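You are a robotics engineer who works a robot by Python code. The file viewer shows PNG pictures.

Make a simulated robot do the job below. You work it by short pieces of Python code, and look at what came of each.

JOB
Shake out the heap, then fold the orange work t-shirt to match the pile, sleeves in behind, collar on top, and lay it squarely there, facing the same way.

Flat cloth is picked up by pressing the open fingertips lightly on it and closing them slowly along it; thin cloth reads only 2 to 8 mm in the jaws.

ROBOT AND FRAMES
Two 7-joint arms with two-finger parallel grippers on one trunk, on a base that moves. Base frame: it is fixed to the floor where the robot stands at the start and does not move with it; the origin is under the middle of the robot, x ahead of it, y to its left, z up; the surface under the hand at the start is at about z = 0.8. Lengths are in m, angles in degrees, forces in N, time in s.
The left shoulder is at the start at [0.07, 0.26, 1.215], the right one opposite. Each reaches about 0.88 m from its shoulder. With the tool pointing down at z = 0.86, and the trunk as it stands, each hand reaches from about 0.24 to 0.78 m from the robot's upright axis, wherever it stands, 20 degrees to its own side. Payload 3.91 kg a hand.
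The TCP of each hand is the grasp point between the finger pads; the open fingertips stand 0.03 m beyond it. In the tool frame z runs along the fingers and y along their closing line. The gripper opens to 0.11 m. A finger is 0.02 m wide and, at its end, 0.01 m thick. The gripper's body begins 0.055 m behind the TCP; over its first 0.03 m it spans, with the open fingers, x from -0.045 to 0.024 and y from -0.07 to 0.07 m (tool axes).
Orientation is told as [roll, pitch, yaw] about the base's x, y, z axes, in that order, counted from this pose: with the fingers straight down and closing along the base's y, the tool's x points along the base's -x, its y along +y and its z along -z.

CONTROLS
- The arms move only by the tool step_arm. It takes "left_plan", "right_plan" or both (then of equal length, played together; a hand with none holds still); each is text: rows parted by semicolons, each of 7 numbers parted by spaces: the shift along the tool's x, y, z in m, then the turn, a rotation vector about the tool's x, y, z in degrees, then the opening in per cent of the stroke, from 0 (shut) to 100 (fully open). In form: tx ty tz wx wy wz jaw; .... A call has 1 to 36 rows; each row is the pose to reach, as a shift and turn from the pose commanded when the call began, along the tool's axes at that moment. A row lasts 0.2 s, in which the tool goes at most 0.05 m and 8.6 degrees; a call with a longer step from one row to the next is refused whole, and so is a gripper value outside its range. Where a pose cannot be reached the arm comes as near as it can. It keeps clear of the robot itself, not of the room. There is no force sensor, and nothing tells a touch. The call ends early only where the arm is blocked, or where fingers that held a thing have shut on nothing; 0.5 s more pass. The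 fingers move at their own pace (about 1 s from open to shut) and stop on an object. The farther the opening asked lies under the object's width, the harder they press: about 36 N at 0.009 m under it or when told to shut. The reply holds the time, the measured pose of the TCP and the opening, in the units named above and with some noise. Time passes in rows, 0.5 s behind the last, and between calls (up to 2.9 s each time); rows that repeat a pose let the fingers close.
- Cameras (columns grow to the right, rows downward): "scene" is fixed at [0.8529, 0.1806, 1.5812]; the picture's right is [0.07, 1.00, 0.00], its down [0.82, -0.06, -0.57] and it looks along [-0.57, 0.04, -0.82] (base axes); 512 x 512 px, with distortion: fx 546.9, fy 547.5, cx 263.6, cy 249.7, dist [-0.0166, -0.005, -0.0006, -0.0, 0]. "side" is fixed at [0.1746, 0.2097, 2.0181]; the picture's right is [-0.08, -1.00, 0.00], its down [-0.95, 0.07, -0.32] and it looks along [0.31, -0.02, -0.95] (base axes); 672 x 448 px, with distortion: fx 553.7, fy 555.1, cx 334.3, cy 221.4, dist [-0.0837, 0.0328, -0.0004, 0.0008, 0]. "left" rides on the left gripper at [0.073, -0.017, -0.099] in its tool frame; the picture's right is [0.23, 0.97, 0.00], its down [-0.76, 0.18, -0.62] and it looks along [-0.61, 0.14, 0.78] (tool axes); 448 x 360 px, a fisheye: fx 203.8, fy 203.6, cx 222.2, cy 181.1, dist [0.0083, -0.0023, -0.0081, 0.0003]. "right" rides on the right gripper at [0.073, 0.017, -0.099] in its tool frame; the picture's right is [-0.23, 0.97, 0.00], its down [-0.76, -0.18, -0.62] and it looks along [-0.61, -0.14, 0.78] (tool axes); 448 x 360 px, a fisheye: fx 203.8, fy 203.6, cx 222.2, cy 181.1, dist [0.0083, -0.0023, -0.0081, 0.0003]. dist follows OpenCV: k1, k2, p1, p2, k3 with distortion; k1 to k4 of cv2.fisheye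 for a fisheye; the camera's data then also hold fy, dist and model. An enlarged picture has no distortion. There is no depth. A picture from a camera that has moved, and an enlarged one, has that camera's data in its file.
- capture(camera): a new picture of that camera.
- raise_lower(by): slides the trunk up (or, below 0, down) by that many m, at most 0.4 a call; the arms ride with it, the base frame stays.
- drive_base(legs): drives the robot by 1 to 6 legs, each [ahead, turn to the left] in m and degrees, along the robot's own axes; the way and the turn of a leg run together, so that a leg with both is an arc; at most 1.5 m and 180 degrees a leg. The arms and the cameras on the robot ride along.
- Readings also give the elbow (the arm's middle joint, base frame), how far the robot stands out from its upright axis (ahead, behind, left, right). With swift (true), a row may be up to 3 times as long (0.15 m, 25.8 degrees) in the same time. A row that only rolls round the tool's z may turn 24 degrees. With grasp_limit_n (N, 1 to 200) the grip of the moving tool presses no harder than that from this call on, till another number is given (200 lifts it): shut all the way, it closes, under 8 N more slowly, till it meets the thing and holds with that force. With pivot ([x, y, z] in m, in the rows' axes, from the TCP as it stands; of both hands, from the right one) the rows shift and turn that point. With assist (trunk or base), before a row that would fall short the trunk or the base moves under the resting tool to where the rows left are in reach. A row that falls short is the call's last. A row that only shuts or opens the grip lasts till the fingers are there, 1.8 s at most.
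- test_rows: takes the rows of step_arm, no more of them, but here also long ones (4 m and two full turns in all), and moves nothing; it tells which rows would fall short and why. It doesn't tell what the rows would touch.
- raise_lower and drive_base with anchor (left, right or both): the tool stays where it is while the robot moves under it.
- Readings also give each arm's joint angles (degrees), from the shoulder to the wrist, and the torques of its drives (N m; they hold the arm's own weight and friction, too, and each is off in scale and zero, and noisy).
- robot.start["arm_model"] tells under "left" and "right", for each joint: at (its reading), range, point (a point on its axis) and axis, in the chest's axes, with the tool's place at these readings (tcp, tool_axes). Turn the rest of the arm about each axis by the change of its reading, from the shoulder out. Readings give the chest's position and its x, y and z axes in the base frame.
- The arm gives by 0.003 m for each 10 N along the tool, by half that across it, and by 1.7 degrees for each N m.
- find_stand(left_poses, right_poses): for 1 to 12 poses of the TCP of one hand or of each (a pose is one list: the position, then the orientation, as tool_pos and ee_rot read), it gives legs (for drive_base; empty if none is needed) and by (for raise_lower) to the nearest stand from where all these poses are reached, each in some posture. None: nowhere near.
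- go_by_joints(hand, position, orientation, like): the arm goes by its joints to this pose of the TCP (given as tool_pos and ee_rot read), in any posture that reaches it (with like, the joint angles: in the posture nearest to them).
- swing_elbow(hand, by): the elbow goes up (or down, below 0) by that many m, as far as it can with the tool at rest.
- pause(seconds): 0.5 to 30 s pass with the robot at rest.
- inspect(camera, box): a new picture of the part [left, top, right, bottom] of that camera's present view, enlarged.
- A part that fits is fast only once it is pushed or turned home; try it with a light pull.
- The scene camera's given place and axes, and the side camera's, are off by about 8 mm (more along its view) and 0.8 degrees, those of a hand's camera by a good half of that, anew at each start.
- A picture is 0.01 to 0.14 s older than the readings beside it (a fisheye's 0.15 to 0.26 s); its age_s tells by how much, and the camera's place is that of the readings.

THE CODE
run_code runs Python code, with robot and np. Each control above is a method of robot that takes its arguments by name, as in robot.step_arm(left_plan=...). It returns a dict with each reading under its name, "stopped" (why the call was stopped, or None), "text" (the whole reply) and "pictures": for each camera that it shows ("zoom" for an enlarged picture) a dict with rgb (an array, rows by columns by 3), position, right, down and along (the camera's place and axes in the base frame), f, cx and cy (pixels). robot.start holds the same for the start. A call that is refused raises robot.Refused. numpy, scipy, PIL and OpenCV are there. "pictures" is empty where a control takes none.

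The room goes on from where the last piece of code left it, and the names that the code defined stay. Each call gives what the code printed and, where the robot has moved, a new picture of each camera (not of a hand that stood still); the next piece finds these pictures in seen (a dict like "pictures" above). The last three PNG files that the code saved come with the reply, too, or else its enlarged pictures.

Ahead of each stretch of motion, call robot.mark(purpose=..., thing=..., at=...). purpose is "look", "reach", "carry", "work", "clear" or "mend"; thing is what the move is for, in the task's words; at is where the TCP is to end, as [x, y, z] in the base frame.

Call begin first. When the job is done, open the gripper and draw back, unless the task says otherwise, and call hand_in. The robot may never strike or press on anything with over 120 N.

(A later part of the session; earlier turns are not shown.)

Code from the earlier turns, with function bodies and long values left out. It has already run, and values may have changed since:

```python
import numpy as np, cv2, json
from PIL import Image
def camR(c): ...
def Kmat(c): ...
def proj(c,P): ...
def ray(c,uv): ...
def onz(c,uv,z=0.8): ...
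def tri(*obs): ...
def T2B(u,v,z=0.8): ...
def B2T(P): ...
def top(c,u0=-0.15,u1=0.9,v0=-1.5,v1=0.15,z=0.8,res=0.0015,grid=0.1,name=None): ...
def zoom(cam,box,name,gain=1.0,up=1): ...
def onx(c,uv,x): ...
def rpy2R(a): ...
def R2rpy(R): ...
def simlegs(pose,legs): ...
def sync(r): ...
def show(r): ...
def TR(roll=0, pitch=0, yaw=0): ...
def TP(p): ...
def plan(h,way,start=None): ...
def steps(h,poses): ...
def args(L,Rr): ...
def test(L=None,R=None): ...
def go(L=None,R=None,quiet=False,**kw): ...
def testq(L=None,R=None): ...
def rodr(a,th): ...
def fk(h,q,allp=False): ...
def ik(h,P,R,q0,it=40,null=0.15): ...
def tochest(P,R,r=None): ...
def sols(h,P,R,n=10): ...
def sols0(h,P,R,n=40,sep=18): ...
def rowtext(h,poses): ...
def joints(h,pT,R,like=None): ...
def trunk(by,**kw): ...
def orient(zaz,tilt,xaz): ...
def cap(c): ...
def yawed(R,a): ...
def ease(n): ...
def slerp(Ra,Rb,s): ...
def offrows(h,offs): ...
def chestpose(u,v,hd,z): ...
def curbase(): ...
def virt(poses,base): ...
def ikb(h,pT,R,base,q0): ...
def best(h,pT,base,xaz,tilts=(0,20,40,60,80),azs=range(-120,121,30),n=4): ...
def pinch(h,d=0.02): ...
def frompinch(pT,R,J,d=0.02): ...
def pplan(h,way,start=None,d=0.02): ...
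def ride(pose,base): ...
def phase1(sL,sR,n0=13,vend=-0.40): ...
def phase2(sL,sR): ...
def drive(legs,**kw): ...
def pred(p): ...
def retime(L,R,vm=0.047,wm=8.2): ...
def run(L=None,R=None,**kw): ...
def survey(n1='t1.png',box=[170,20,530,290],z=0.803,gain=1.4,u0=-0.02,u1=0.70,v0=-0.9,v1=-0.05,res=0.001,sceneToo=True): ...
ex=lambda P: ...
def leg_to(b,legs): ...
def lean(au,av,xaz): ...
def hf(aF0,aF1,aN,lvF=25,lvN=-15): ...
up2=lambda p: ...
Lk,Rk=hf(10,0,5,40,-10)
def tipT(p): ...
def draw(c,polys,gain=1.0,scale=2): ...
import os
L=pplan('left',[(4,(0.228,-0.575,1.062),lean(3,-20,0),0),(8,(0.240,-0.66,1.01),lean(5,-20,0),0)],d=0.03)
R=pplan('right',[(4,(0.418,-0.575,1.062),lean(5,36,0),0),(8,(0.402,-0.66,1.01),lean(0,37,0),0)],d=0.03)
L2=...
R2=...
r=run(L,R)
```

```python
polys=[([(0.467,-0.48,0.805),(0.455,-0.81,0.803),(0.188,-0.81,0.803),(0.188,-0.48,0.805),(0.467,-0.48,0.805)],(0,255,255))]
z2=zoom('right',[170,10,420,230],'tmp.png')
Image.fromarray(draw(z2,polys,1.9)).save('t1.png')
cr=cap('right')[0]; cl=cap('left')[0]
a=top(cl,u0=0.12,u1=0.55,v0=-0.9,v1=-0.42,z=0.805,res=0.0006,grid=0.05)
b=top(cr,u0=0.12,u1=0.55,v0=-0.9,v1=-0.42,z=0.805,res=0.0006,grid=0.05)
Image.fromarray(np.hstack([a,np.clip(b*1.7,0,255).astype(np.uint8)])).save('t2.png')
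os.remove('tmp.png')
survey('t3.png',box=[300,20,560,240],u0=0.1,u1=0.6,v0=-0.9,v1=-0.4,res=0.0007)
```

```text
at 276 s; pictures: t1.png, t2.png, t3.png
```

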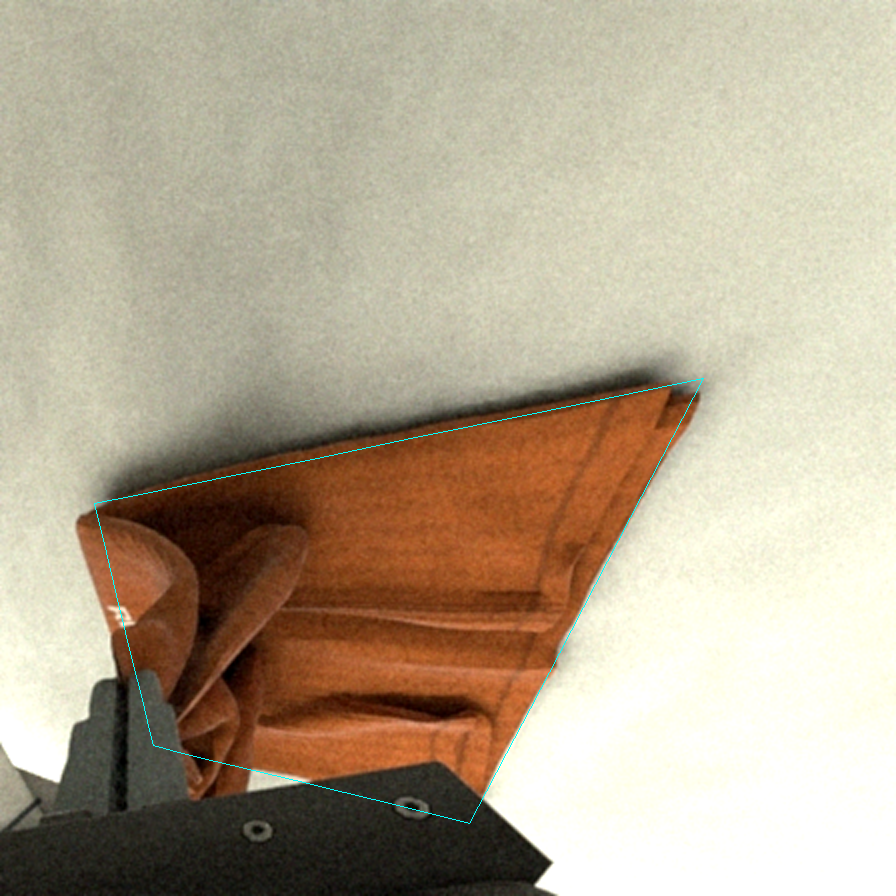

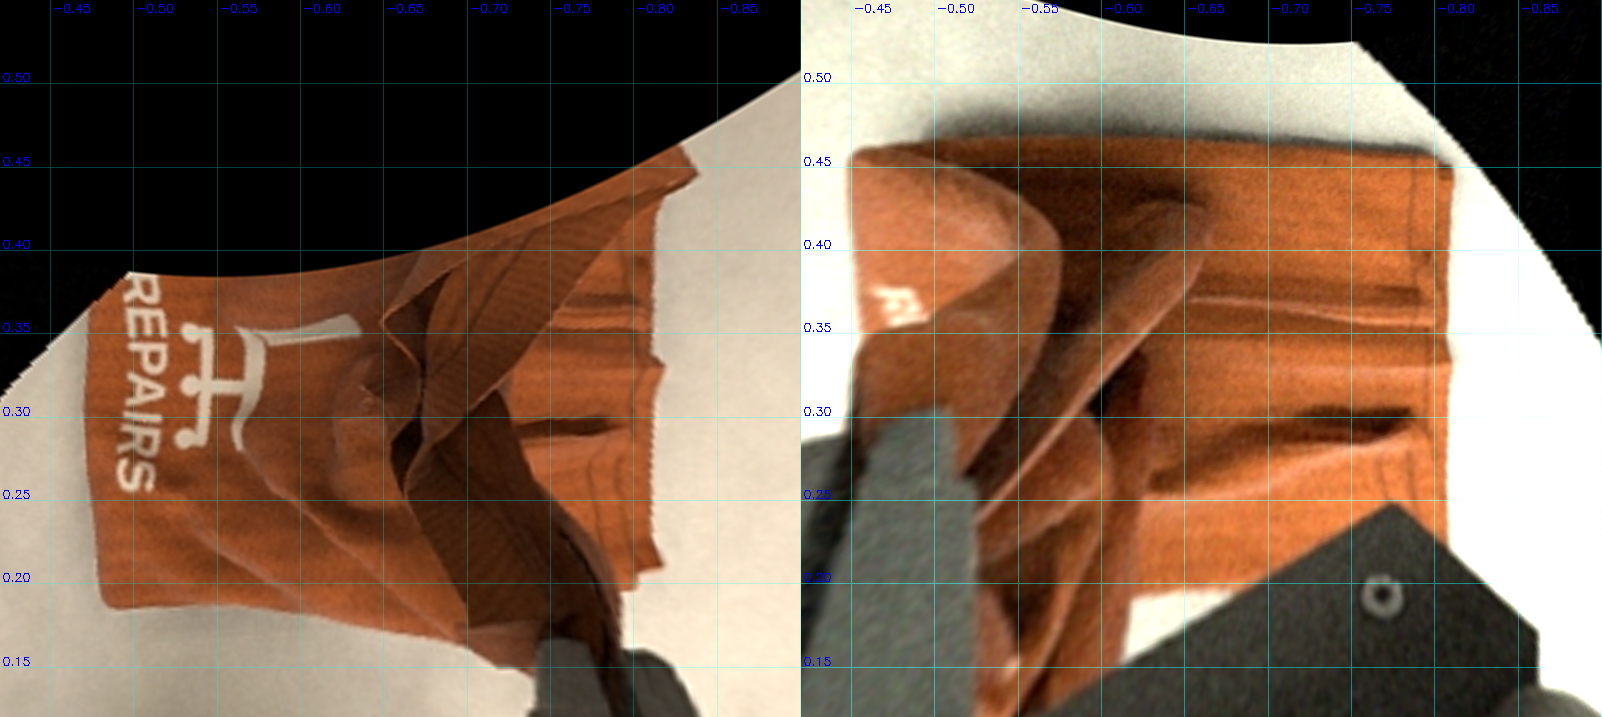

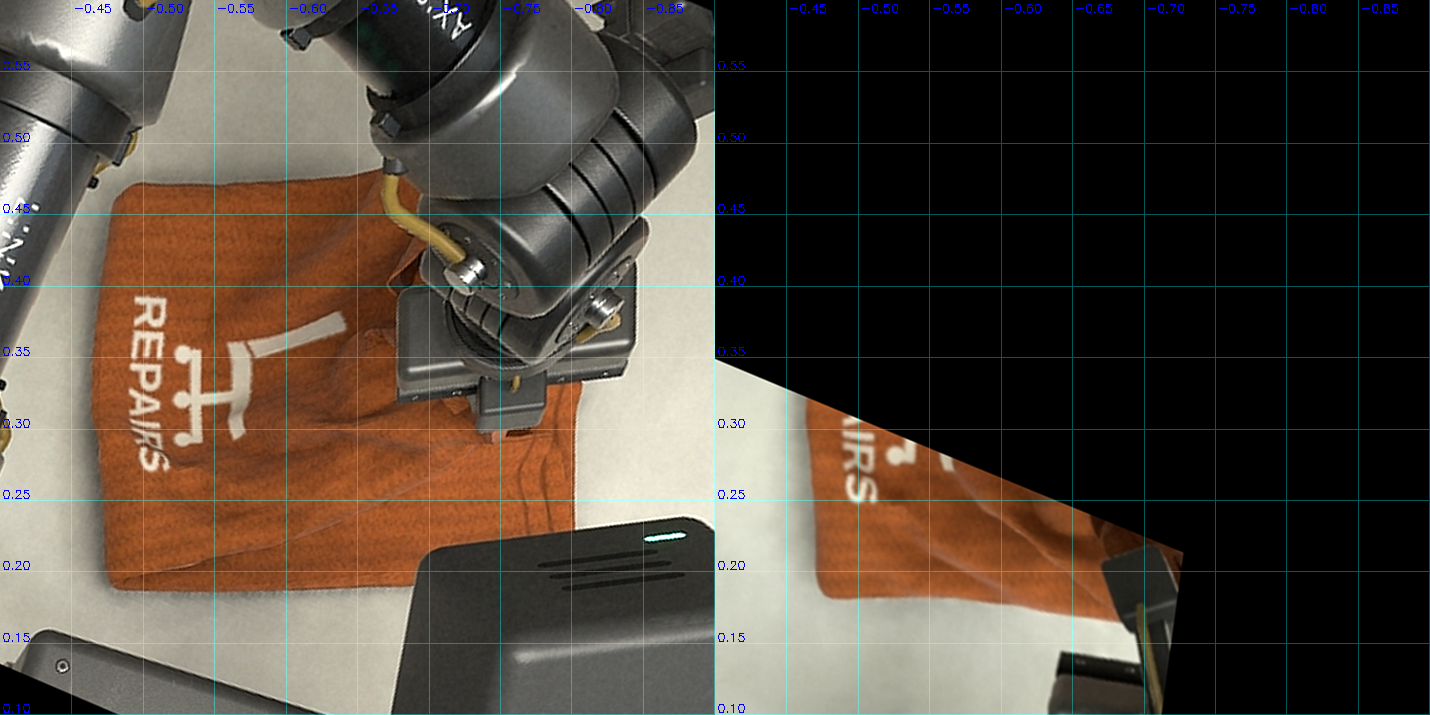

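```python
L=pplan('left',[(4,(0.236,-0.715,0.945),lean(5,-20,0),0),(8,(0.222,-0.755,0.875),lean(5,-20,0),0),(12,(0.213,-0.775,0.826),lean(5,-15,0),0)],d=0.03)
R=pplan('right',[(4,(0.412,-0.715,0.945),lean(0,38,0),0),(8,(0.432,-0.755,0.875),lean(0,40,0),0),(12,(0.440,-0.775,0.826),lean(0,40,0),0)],d=0.03)
r=run(L,R)
cr=cap('right')[0]; cl=cap('left')[0]
survey('t3.png',box=[300,20,560,240],u0=0.1,u1=0.6,v0=-0.9,v1=-0.4,res=0.0007,z=0.81)
```

```text
left meas-cmd (T) [ 0.0013 -0.0002  0.0005]
right meas-cmd (T) [ 0.0003 -0.0005  0.    ]
t 278.6 stopped None
left T [ 0.2117 -0.7675  0.8554] rpy(T) [  15.2    5.  -179.5] w 0.0039 q [85.0, -20.3, -111.5, 76.8, -58.0, -11.1, 24.3] tq [18.52, -1.41, 9.27, 0.3, 0.81, 0.01, -0.01] elb [ 0.27 -0.49  1.2 ]
right T [ 0.4403 -0.7948  0.849 ] rpy(T) [ -40.     0.  -180.1] w 0.0032 q [78.3, 4.3, -132.8, 22.7, -28.5, 69.7, -50.6] tq [30.29, 2.81, 3.15, -0.89, 0.7, 0.43, 0.21] elb [ 0.18 -0.85  1.14]
base T [-0.155  -0.4634] -17.5 chest z 1.2356
at 279 s; pictures: scene, right, left, side, t3.png
```

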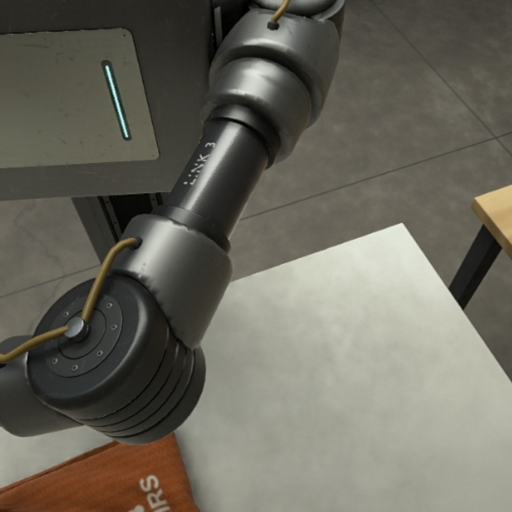

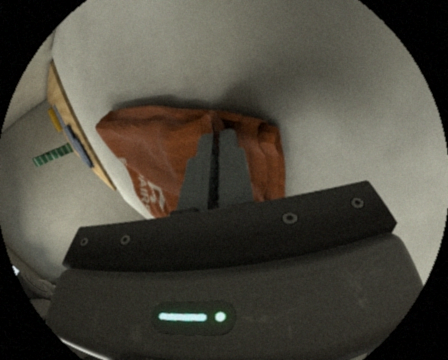

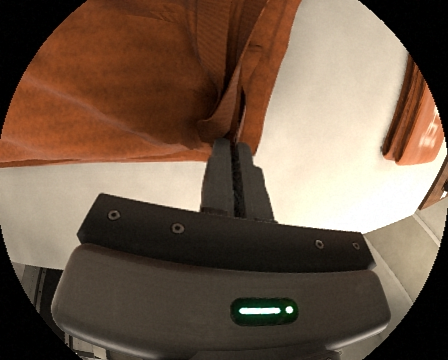

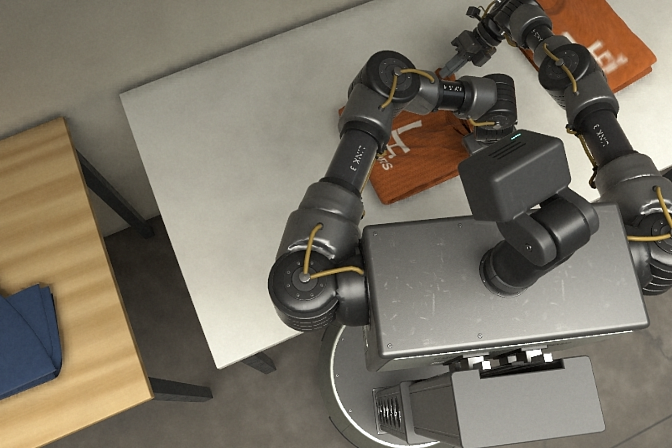

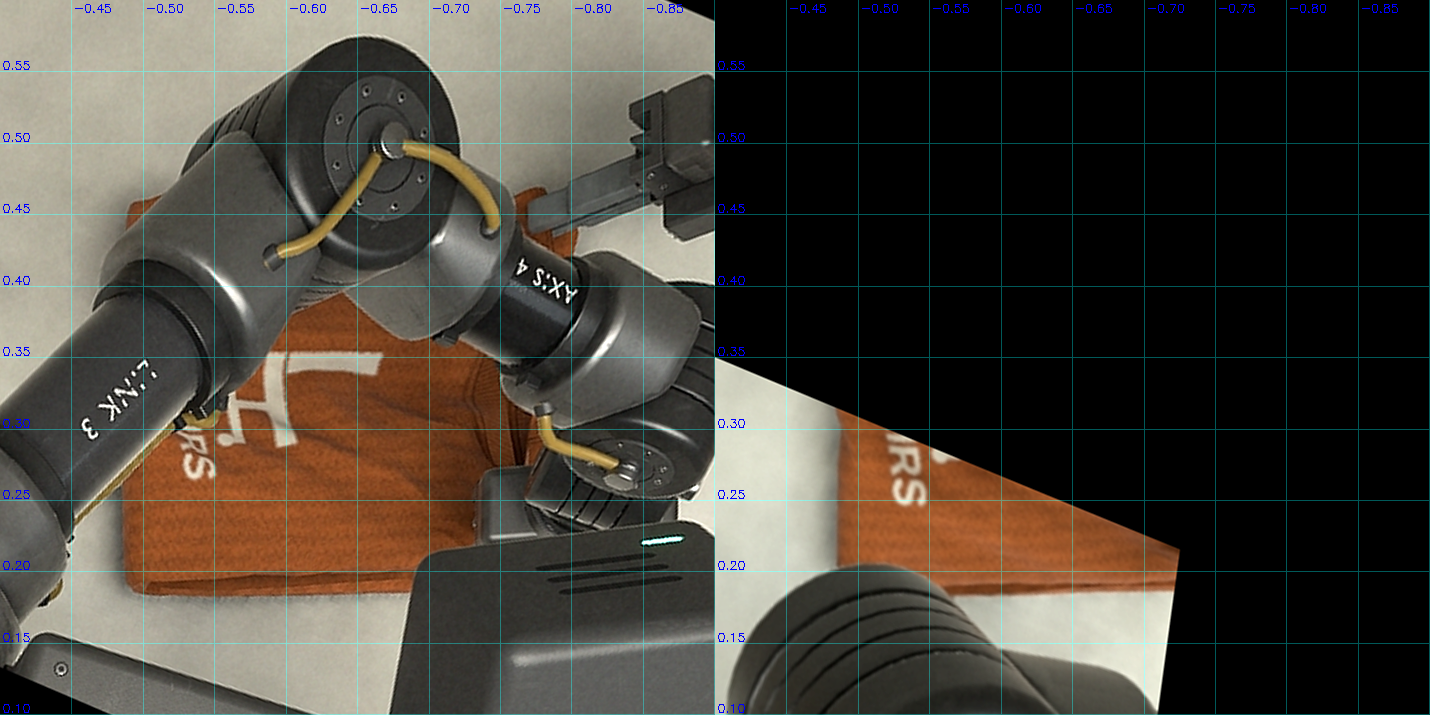

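```python
z2=zoom('right',[80,60,320,240],'t1.png',gain=2.0,up=2)
z3=zoom('left',[120,0,340,190],'t2.png',gain=1.3,up=2)
a=top(cl,u0=0.12,u1=0.55,v0=-0.9,v1=-0.42,z=0.808,res=0.0006,grid=0.05)
b=top(cr,u0=0.12,u1=0.55,v0=-0.9,v1=-0.42,z=0.808,res=0.0006,grid=0.05)
Image.fromarray(np.hstack([a,np.clip(b*1.9,0,255).astype(np.uint8)])).save('t3.png')
```

```text
at 279 s; pictures: t1.png, t2.png, t3.png
```

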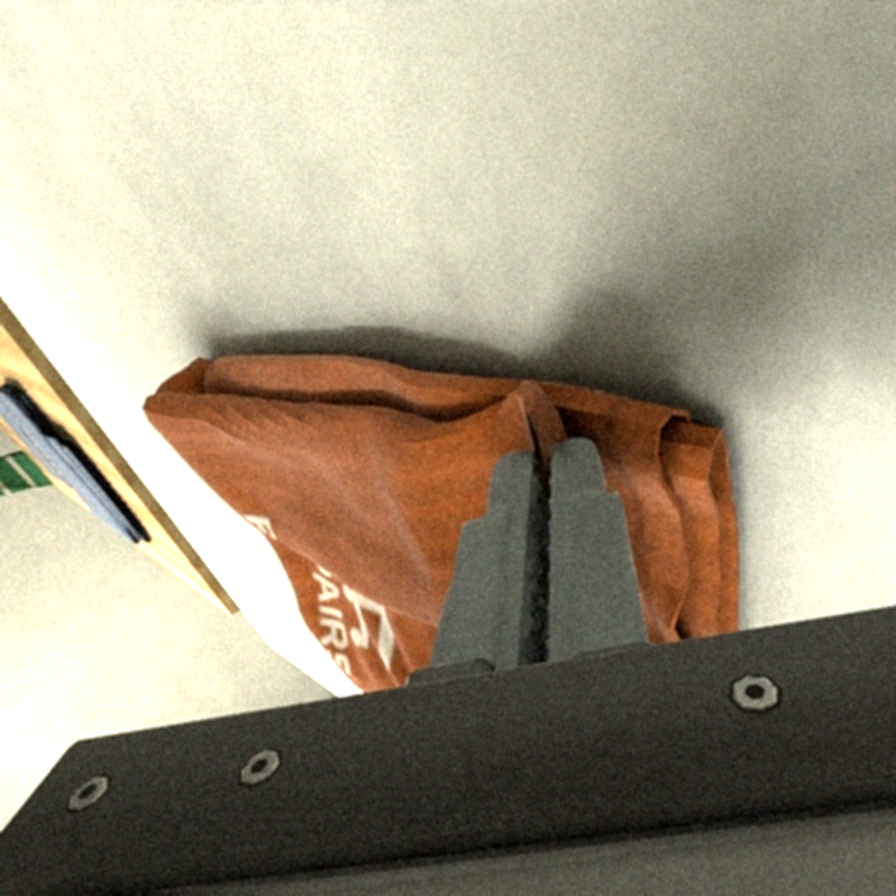

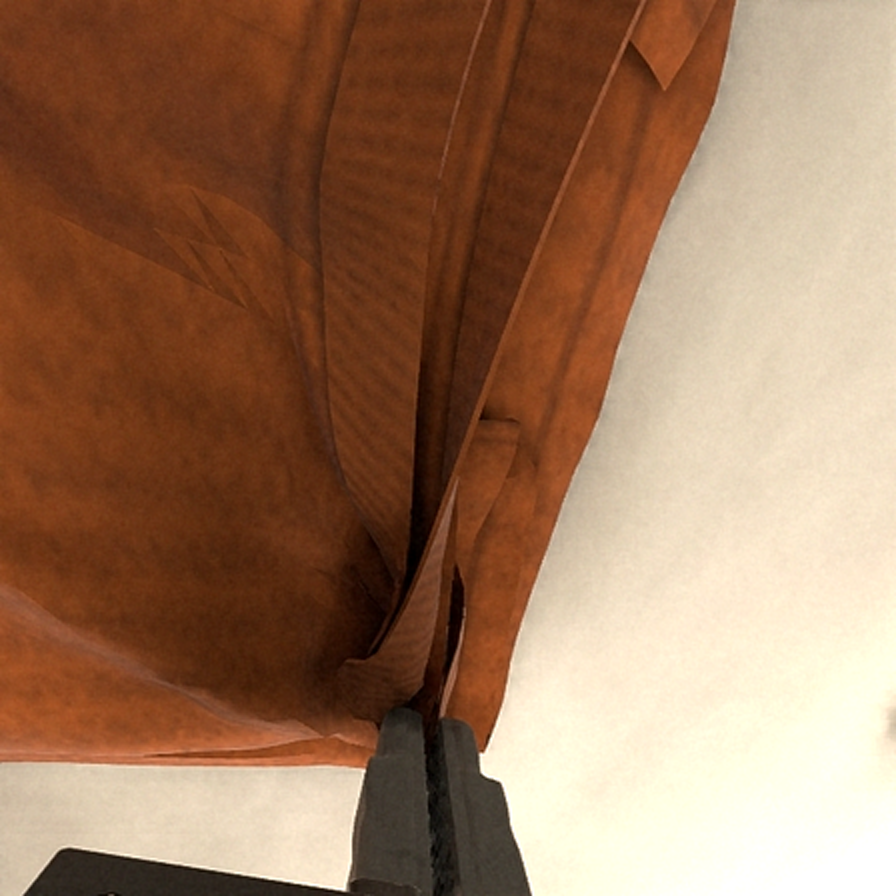

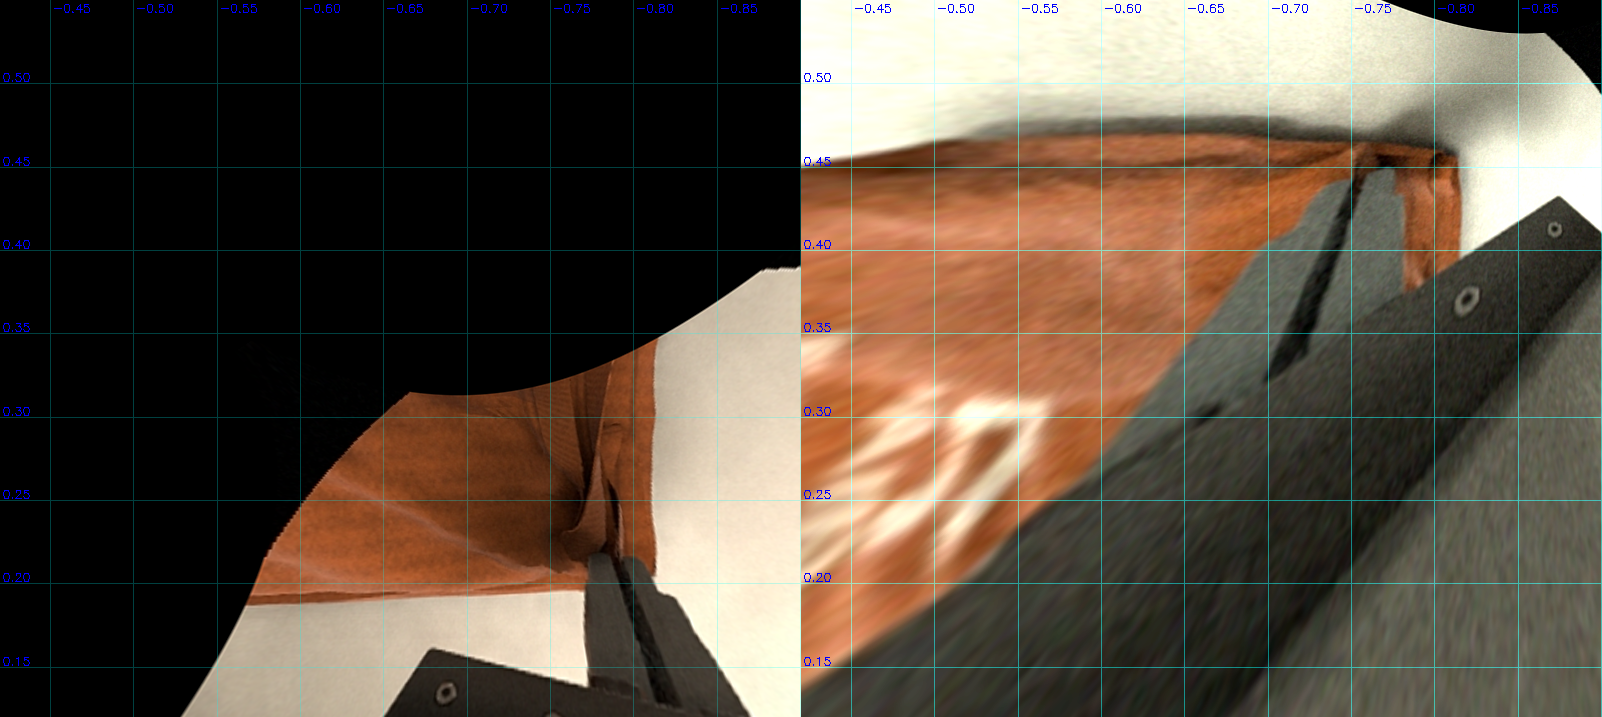

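```python
L=pplan('left',[(3,(0.213,-0.790,0.817),lean(5,-13,0),0),(5,(0.213,-0.792,0.817),None,16),(9,(0.215,-0.835,0.818),lean(5,-20,0),16),(13,(0.23,-0.845,0.92),lean(5,-22,0),30)],d=0.03)
R=pplan('right',[(3,(0.440,-0.790,0.819),lean(0,40,0),0),(5,(0.440,-0.792,0.822),None,16),(9,(0.438,-0.835,0.826),lean(0,40,0),16),(13,(0.42,-0.90,0.93),lean(0,30,0),30)],d=0.03)
print(testq(*retime(L,R)))
for p in L: print(np.round(tipT(p),3),p[2])
```

```text
right hand would fall short: row 9 (row 9: the arm is stretched; short by 0.014 m and 0.0 degrees; another posture of the arm reaches the last pose; with assist the robot looks for a place from which the rows are in reach)
[ 0.213 -0.782  0.822] 0.0
[ 0.213 -0.787  0.818] 0.0
[ 0.213 -0.79   0.817] 0.0
[ 0.213 -0.791  0.817] 8.0
[ 0.213 -0.792  0.817] 16.0
[ 0.213 -0.799  0.817] 16.0
[ 0.214 -0.812  0.817] 16.0
[ 0.214 -0.826  0.818] 16.0
[ 0.215 -0.835  0.818] 16.0
[ 0.217 -0.839  0.827] 19.5
[ 0.22  -0.842  0.85 ] 23.0
[ 0.225 -0.844  0.883] 26.5
[ 0.23  -0.845  0.92 ] 30.0
at 279 s; pictures: scene, side
```

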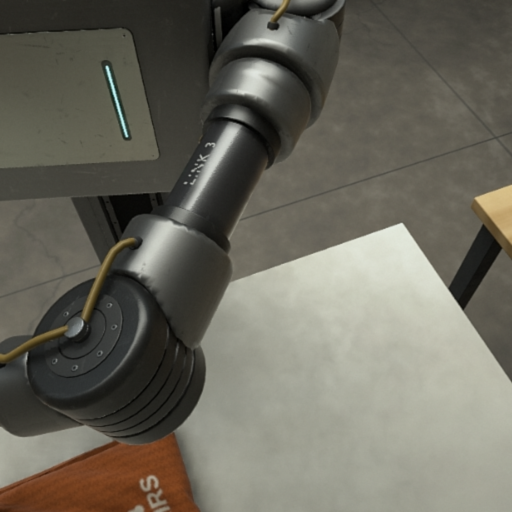

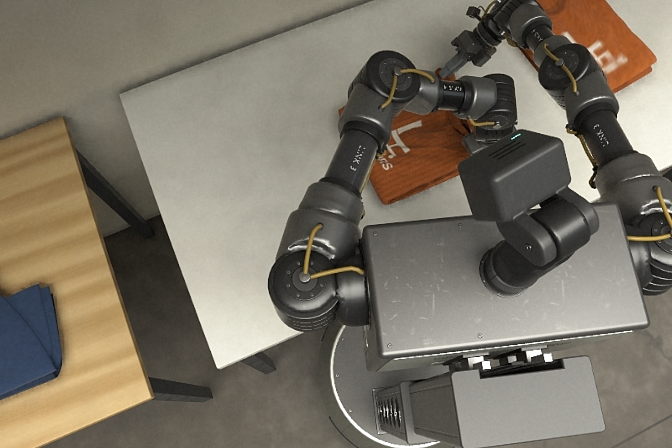

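```python
R=pplan('right',[(3,(0.440,-0.790,0.820),lean(2,39,0),0),(5,(0.440,-0.792,0.823),None,16),(9,(0.436,-0.833,0.828),lean(8,32,0),16),(13,(0.41,-0.92,0.93),lean(10,22,0),30)],d=0.03)
tx=testq(*retime(L,R)); print(tx)
if 'every' in tx:
    robot.mark(purpose='work',thing='fold the orange work t-shirt in half',at=[float(x) for x in R[2][0]])
    r=run(L,R)
    survey('t3.png',box=[300,20,560,240],u0=0.1,u1=0.6,v0=-0.9,v1=-0.4,res=0.0007,z=0.81)
```

```text
every row is in reach
left meas-cmd (T) [0.0007 0.0003 0.0008]
right meas-cmd (T) [ 0. -0.  0.]
t 282.4 stopped None
left T [ 0.2281 -0.8334  0.9485] rpy(T) [  21.8    4.8 -179. ] w 0.0331 q [82.2, -22.6, -86.1, 64.0, -72.2, -18.9, 9.3] tq [19.14, -2.23, 9.15, 1.03, 0.93, 0.07, -0.11] elb [ 0.26 -0.51  1.19]
right T [ 0.4049 -0.9312  0.9574] rpy(T) [ -22.2    9.8 -181.8] w 0.0329 q [99.7, 27.2, -126.4, 60.1, -45.0, 39.6, -61.7] tq [29.15, 1.86, 7.46, -0.33, 0.97, 0.25, 0.21] elb [ 0.12 -0.98  1.27]
base T [-0.155  -0.4634] -17.5 chest z 1.2326
at 282 s; pictures: scene, right, left, side, t3.png
```

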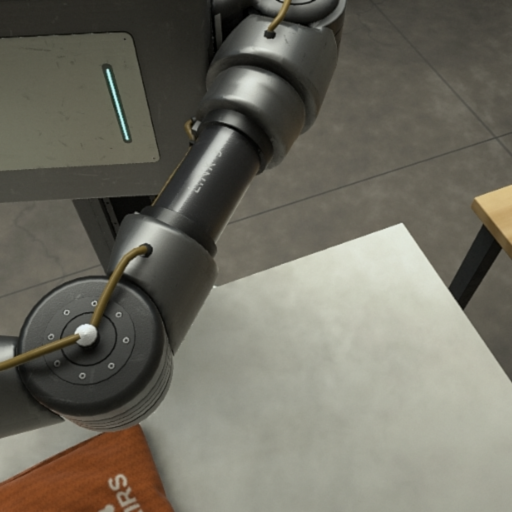

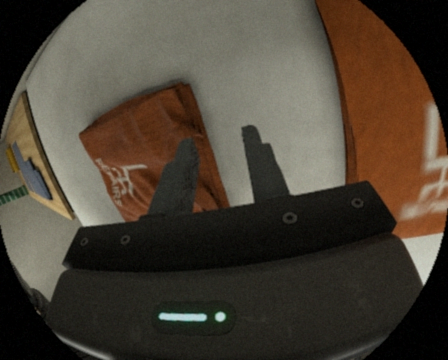

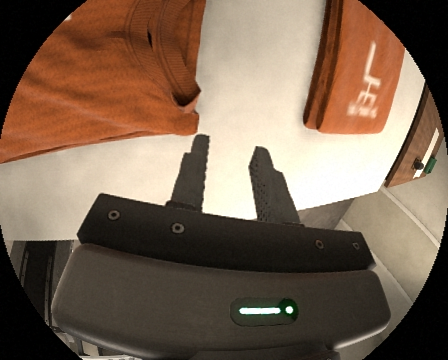

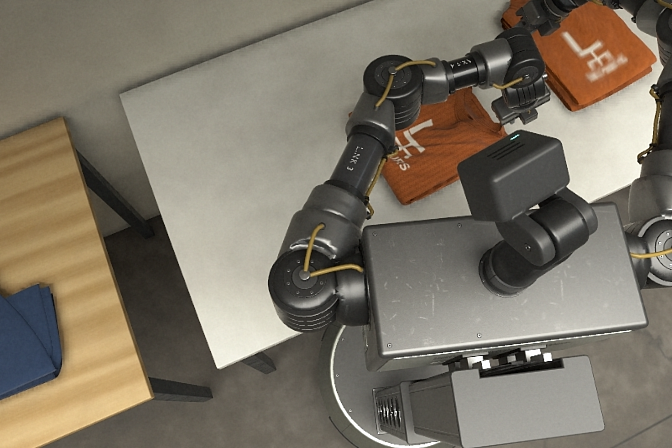

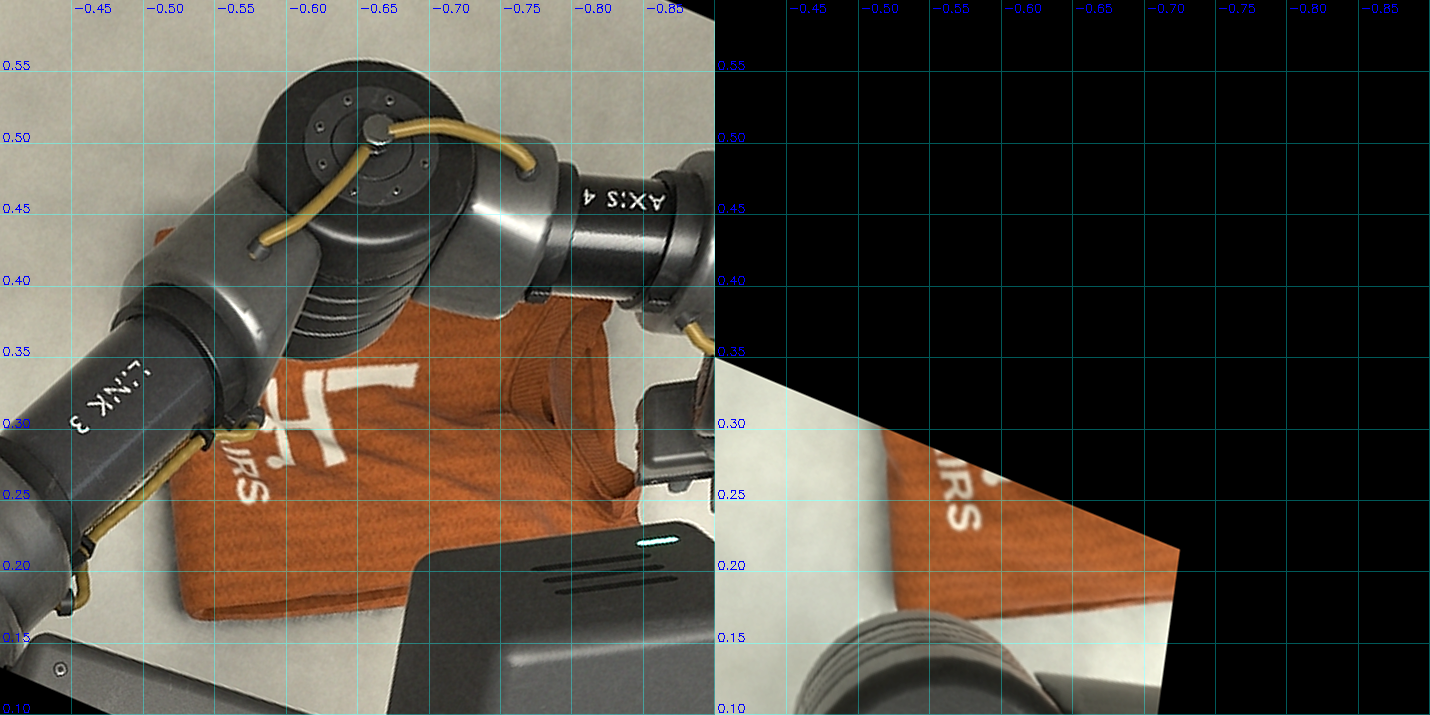

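```python
cr=cap('right')[0]; cl=cap('left')[0]
z3=zoom('left',[90,0,260,160],'t1.png',gain=1.3,up=2)
z2=zoom('right',[70,60,250,230],'t2.png',gain=2.0,up=2)
a=top(cl,u0=0.12,u1=0.55,v0=-0.9,v1=-0.45,z=0.81,res=0.0006,grid=0.05)
b=top(z2,u0=0.12,u1=0.55,v0=-0.9,v1=-0.45,z=0.81,res=0.0006,grid=0.05)
Image.fromarray(np.hstack([a,np.clip(b*1.7,0,255).astype(np.uint8)])).save('t3.png')
```

```text
at 282 s; pictures: t1.png, t2.png, t3.png
```

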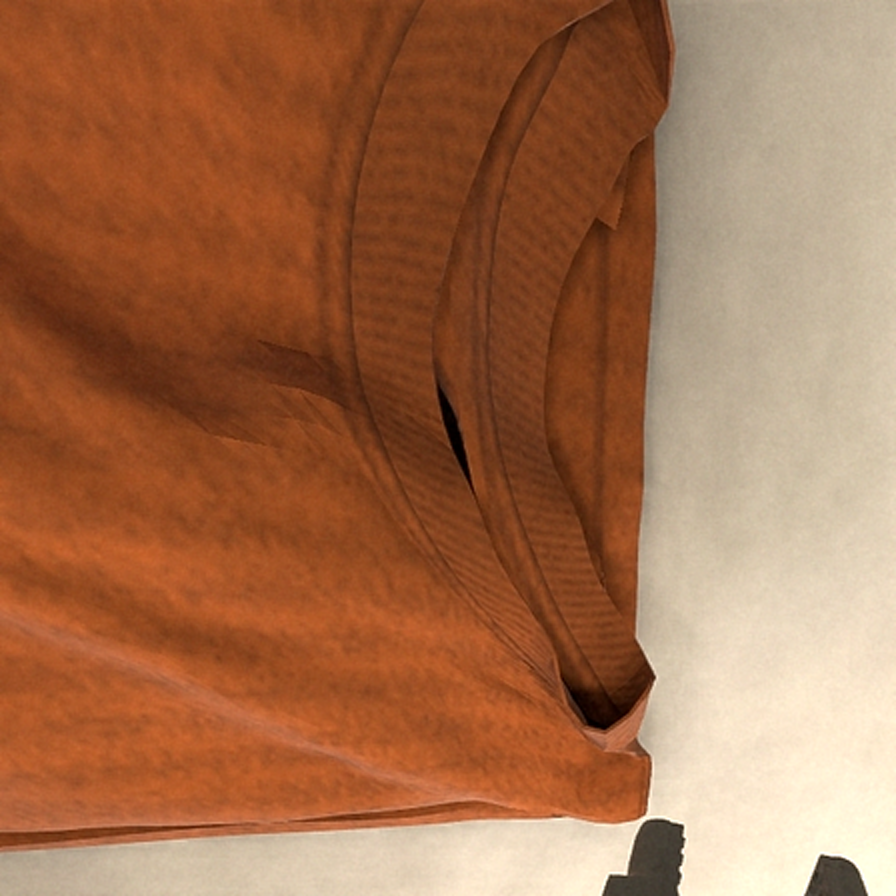

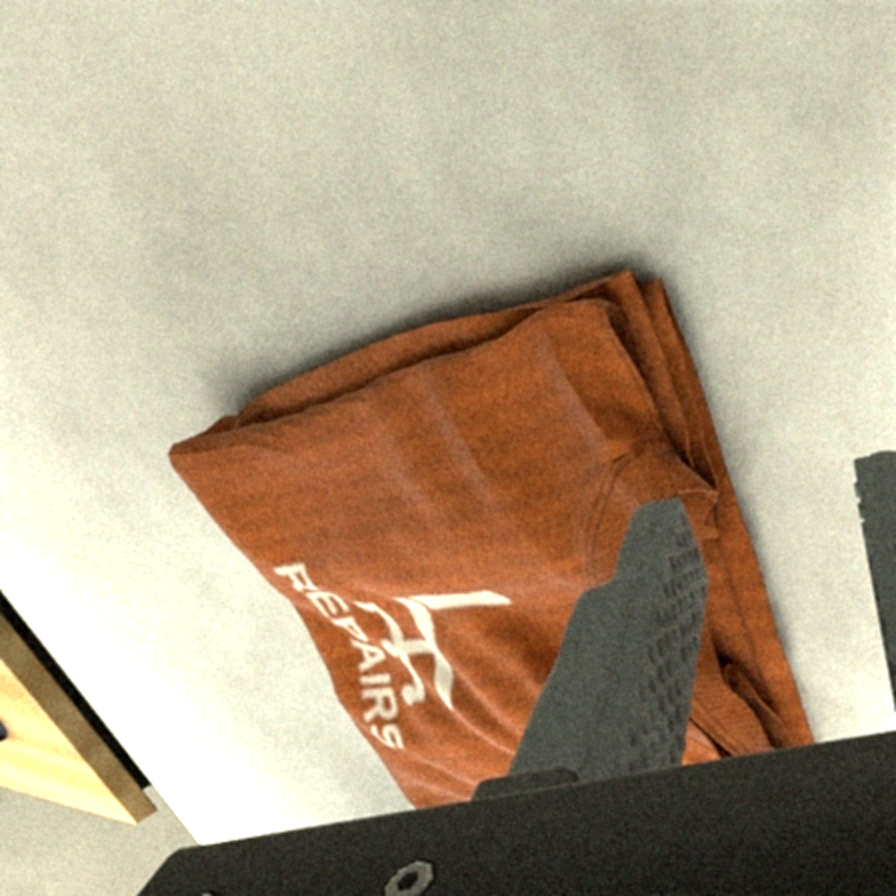

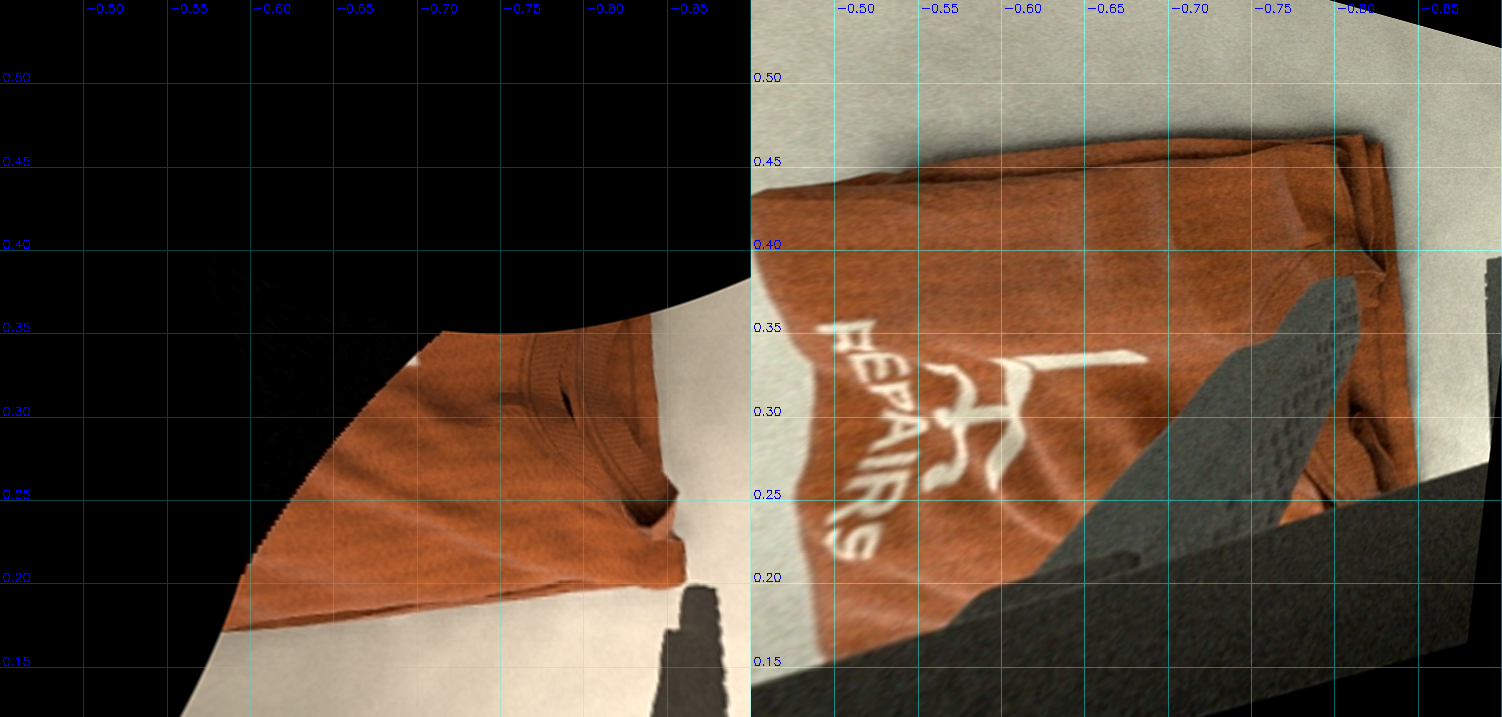

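```python
def rf(b,x,y,z):
    a=np.radians(b[2]); return np.array([b[0]+x*np.cos(a)-y*np.sin(a),b[1]+x*np.sin(a)+y*np.cos(a),z])
def pk(aF,lF,aN,lN,dz=0.0,xz=6):
    F=frompinch((0.438,-0.811,0.805+dz),lean(aF,lF,xz),45,0.03); N=frompinch((0.219,-0.838,0.805+dz),lean(aN,lN,xz),45,0.03); return F,N
def testpick(b,aF,lF,aN,lN):
    F0=frompinch(rf(b,0.50,0.22,0.97),lean(0,0,b[2]),45,0.03); N0=frompinch(rf(b,0.40,-0.20,0.97),lean(0,0,b[2]),45,0.03)
    F1,N1=pk(aF,lF,aN,lN,0.12); F2,N2=pk(aF,lF,aN,lN,0.0)
    return testq(virt([F0,F1,F2],b),virt([N0,N1,N2],b))
import time
t0=time.time()
for b in [(-0.155,-0.463,-27,1.233),(-0.10,-0.50,-27,1.233),(-0.10,-0.60,-20,1.233),(-0.10,-0.75,-10,1.233),(-0.10,-0.9,0,1.233),(-0.10,-1.0,10,1.233),(-0.10,-1.1,17,1.233),(-0.10,-1.2,25,1.233),(-0.10,-1.2,35,1.233),(-0.155,-1.1,17,1.233)]:
    for o in [(5,5,0,10),(10,5,10,10),(5,0,15,15)]:
        print(b,o,testpick(b,*o)[:230])
print(time.time()-t0)
```

```text
(-0.155, -0.463, -27, 1.233) (5, 5, 0, 10) left hand would fall short: row 2, 3 (row 2: joint 2, 3 at its end (1 is at the shoulder); short by 0.056 m and 6.0 degrees; no clear posture reaches the last pose from here; it does with the base 0.1 m ahead and 0.0 to the left; 
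(-0.155, -0.463, -27, 1.233) (10, 5, 10, 10) left hand would fall short: row 2, 3 (row 2: joint 2, 3 at its end (1 is at the shoulder); short by 0.051 m and 5.0 degrees; no clear posture reaches the last pose from here; it does with the base 0.1 m ahead and 0.0 to the left; 
(-0.155, -0.463, -27, 1.233) (5, 0, 15, 15) left hand would fall short: row 2, 3 (row 2: joint 2, 3 at its end (1 is at the shoulder); short by 0.034 m and 3.0 degrees; the last pose is in reach with the trunk moved by -0.1 m; with assist the robot looks for a place from wh
(-0.1, -0.5, -27, 1.233) (5, 5, 0, 10) left hand would fall short: row 2, 3 (row 2: joint 2 at its end (1 is at the shoulder); short by 0.009 m and 1.0 degrees; another posture of the arm reaches the last pose; with assist the robot looks for a place from which the row
(-0.1, -0.5, -27, 1.233) (10, 5, 10, 10) left hand would fall short: row 2, 3 (row 2: joint 2 at its end (1 is at the shoulder); short by 0.005 m and 1.0 degrees; another posture of the arm reaches the last pose; with assist the robot looks for a place from which the row
(-0.1, -0.5, -27, 1.233) (5, 0, 15, 15) every row is in reach
(-0.1, -0.6, -20, 1.233) (5, 5, 0, 10) every row is in reach
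(-0.1, -0.6, -20, 1.233) (10, 5, 10, 10) every row is in reach
(-0.1, -0.6, -20, 1.233) (5, 0, 15, 15) every row is in reach
(-0.1, -0.75, -10, 1.233) (5, 5, 0, 10) every row is in reach
(-0.1, -0.75, -10, 1.233) (10, 5, 10, 10) every row is in reach
(-0.1, -0.75, -10, 1.233) (5, 0, 15, 15) every row is in reach
(-0.1, -0.9, 0, 1.233) (5, 5, 0, 10) every row is in reach
(-0.1, -0.9, 0, 1.233) (10, 5, 10, 10) every row is in reach
(-0.1, -0.9, 0, 1.233) (5, 0, 15, 15) every row is in reach
(-0.1, -1.0, 10, 1.233) (5, 5, 0, 10) every row is in reach
(-0.1, -1.0, 10, 1.233) (10, 5, 10, 10) every row is in reach
(-0.1, -1.0, 10, 1.233) (5, 0, 15, 15) every row is in reach
(-0.1, -1.1, 17, 1.233) (5, 5, 0, 10) every row is in reach
(-0.1, -1.1, 17, 1.233) (10, 5, 10, 10) every row is in reach
(-0.1, -1.1, 17, 1.233) (5, 0, 15, 15) every row is in reach
(-0.1, -1.2, 25, 1.233) (5, 5, 0, 10) every row is in reach
(-0.1, -1.2, 25, 1.233) (10, 5, 10, 10) right hand would fall short: row 2, 3 (row 2: joint 2, 5 at its end (1 is at the shoulder); short by 0.02 m and 1.0 degrees; no clear posture reaches the last pose from here; it does with the tool turned by [14.0, -5.0, 3.0] degre
(-0.1, -1.2, 25, 1.233) (5, 0, 15, 15) right hand would fall short: row 2, 3 (row 2: joint 2, 5 at its end (1 is at the shoulder); short by 0.015 m and 1.0 degrees; no clear posture reaches the last pose from here; it does with the tool turned by [14.0, -5.0, 4.0] degr
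(-0.1, -1.2, 35, 1.233) (5, 5, 0, 10) left hand would fall short: row 2 (row 2: the arm would meet the other arm; short by 0.017 m and 2.0 degrees; another posture of the arm reaches the last pose; with assist the robot looks for a place from which the rows are in rea
(-0.1, -1.2, 35, 1.233) (10, 5, 10, 10) left hand would fall short: row 3 (row 3: the arm would meet the other arm; short by 0.063 m and 0.0 degrees; another posture of the arm reaches the last pose; with assist the robot looks for a place from which the rows are in rea
(-0.1, -1.2, 35, 1.233) (5, 0, 15, 15) every row is in reach
(-0.155, -1.1, 17, 1.233) (5, 5, 0, 10) every row is in reach
(-0.155, -1.1, 17, 1.233) (10, 5, 10, 10) every row is in reach
(-0.155, -1.1, 17, 1.233) (5, 0, 15, 15) every row is in reach
6.541334629058838
at 282 s; pictures: scene, side
```

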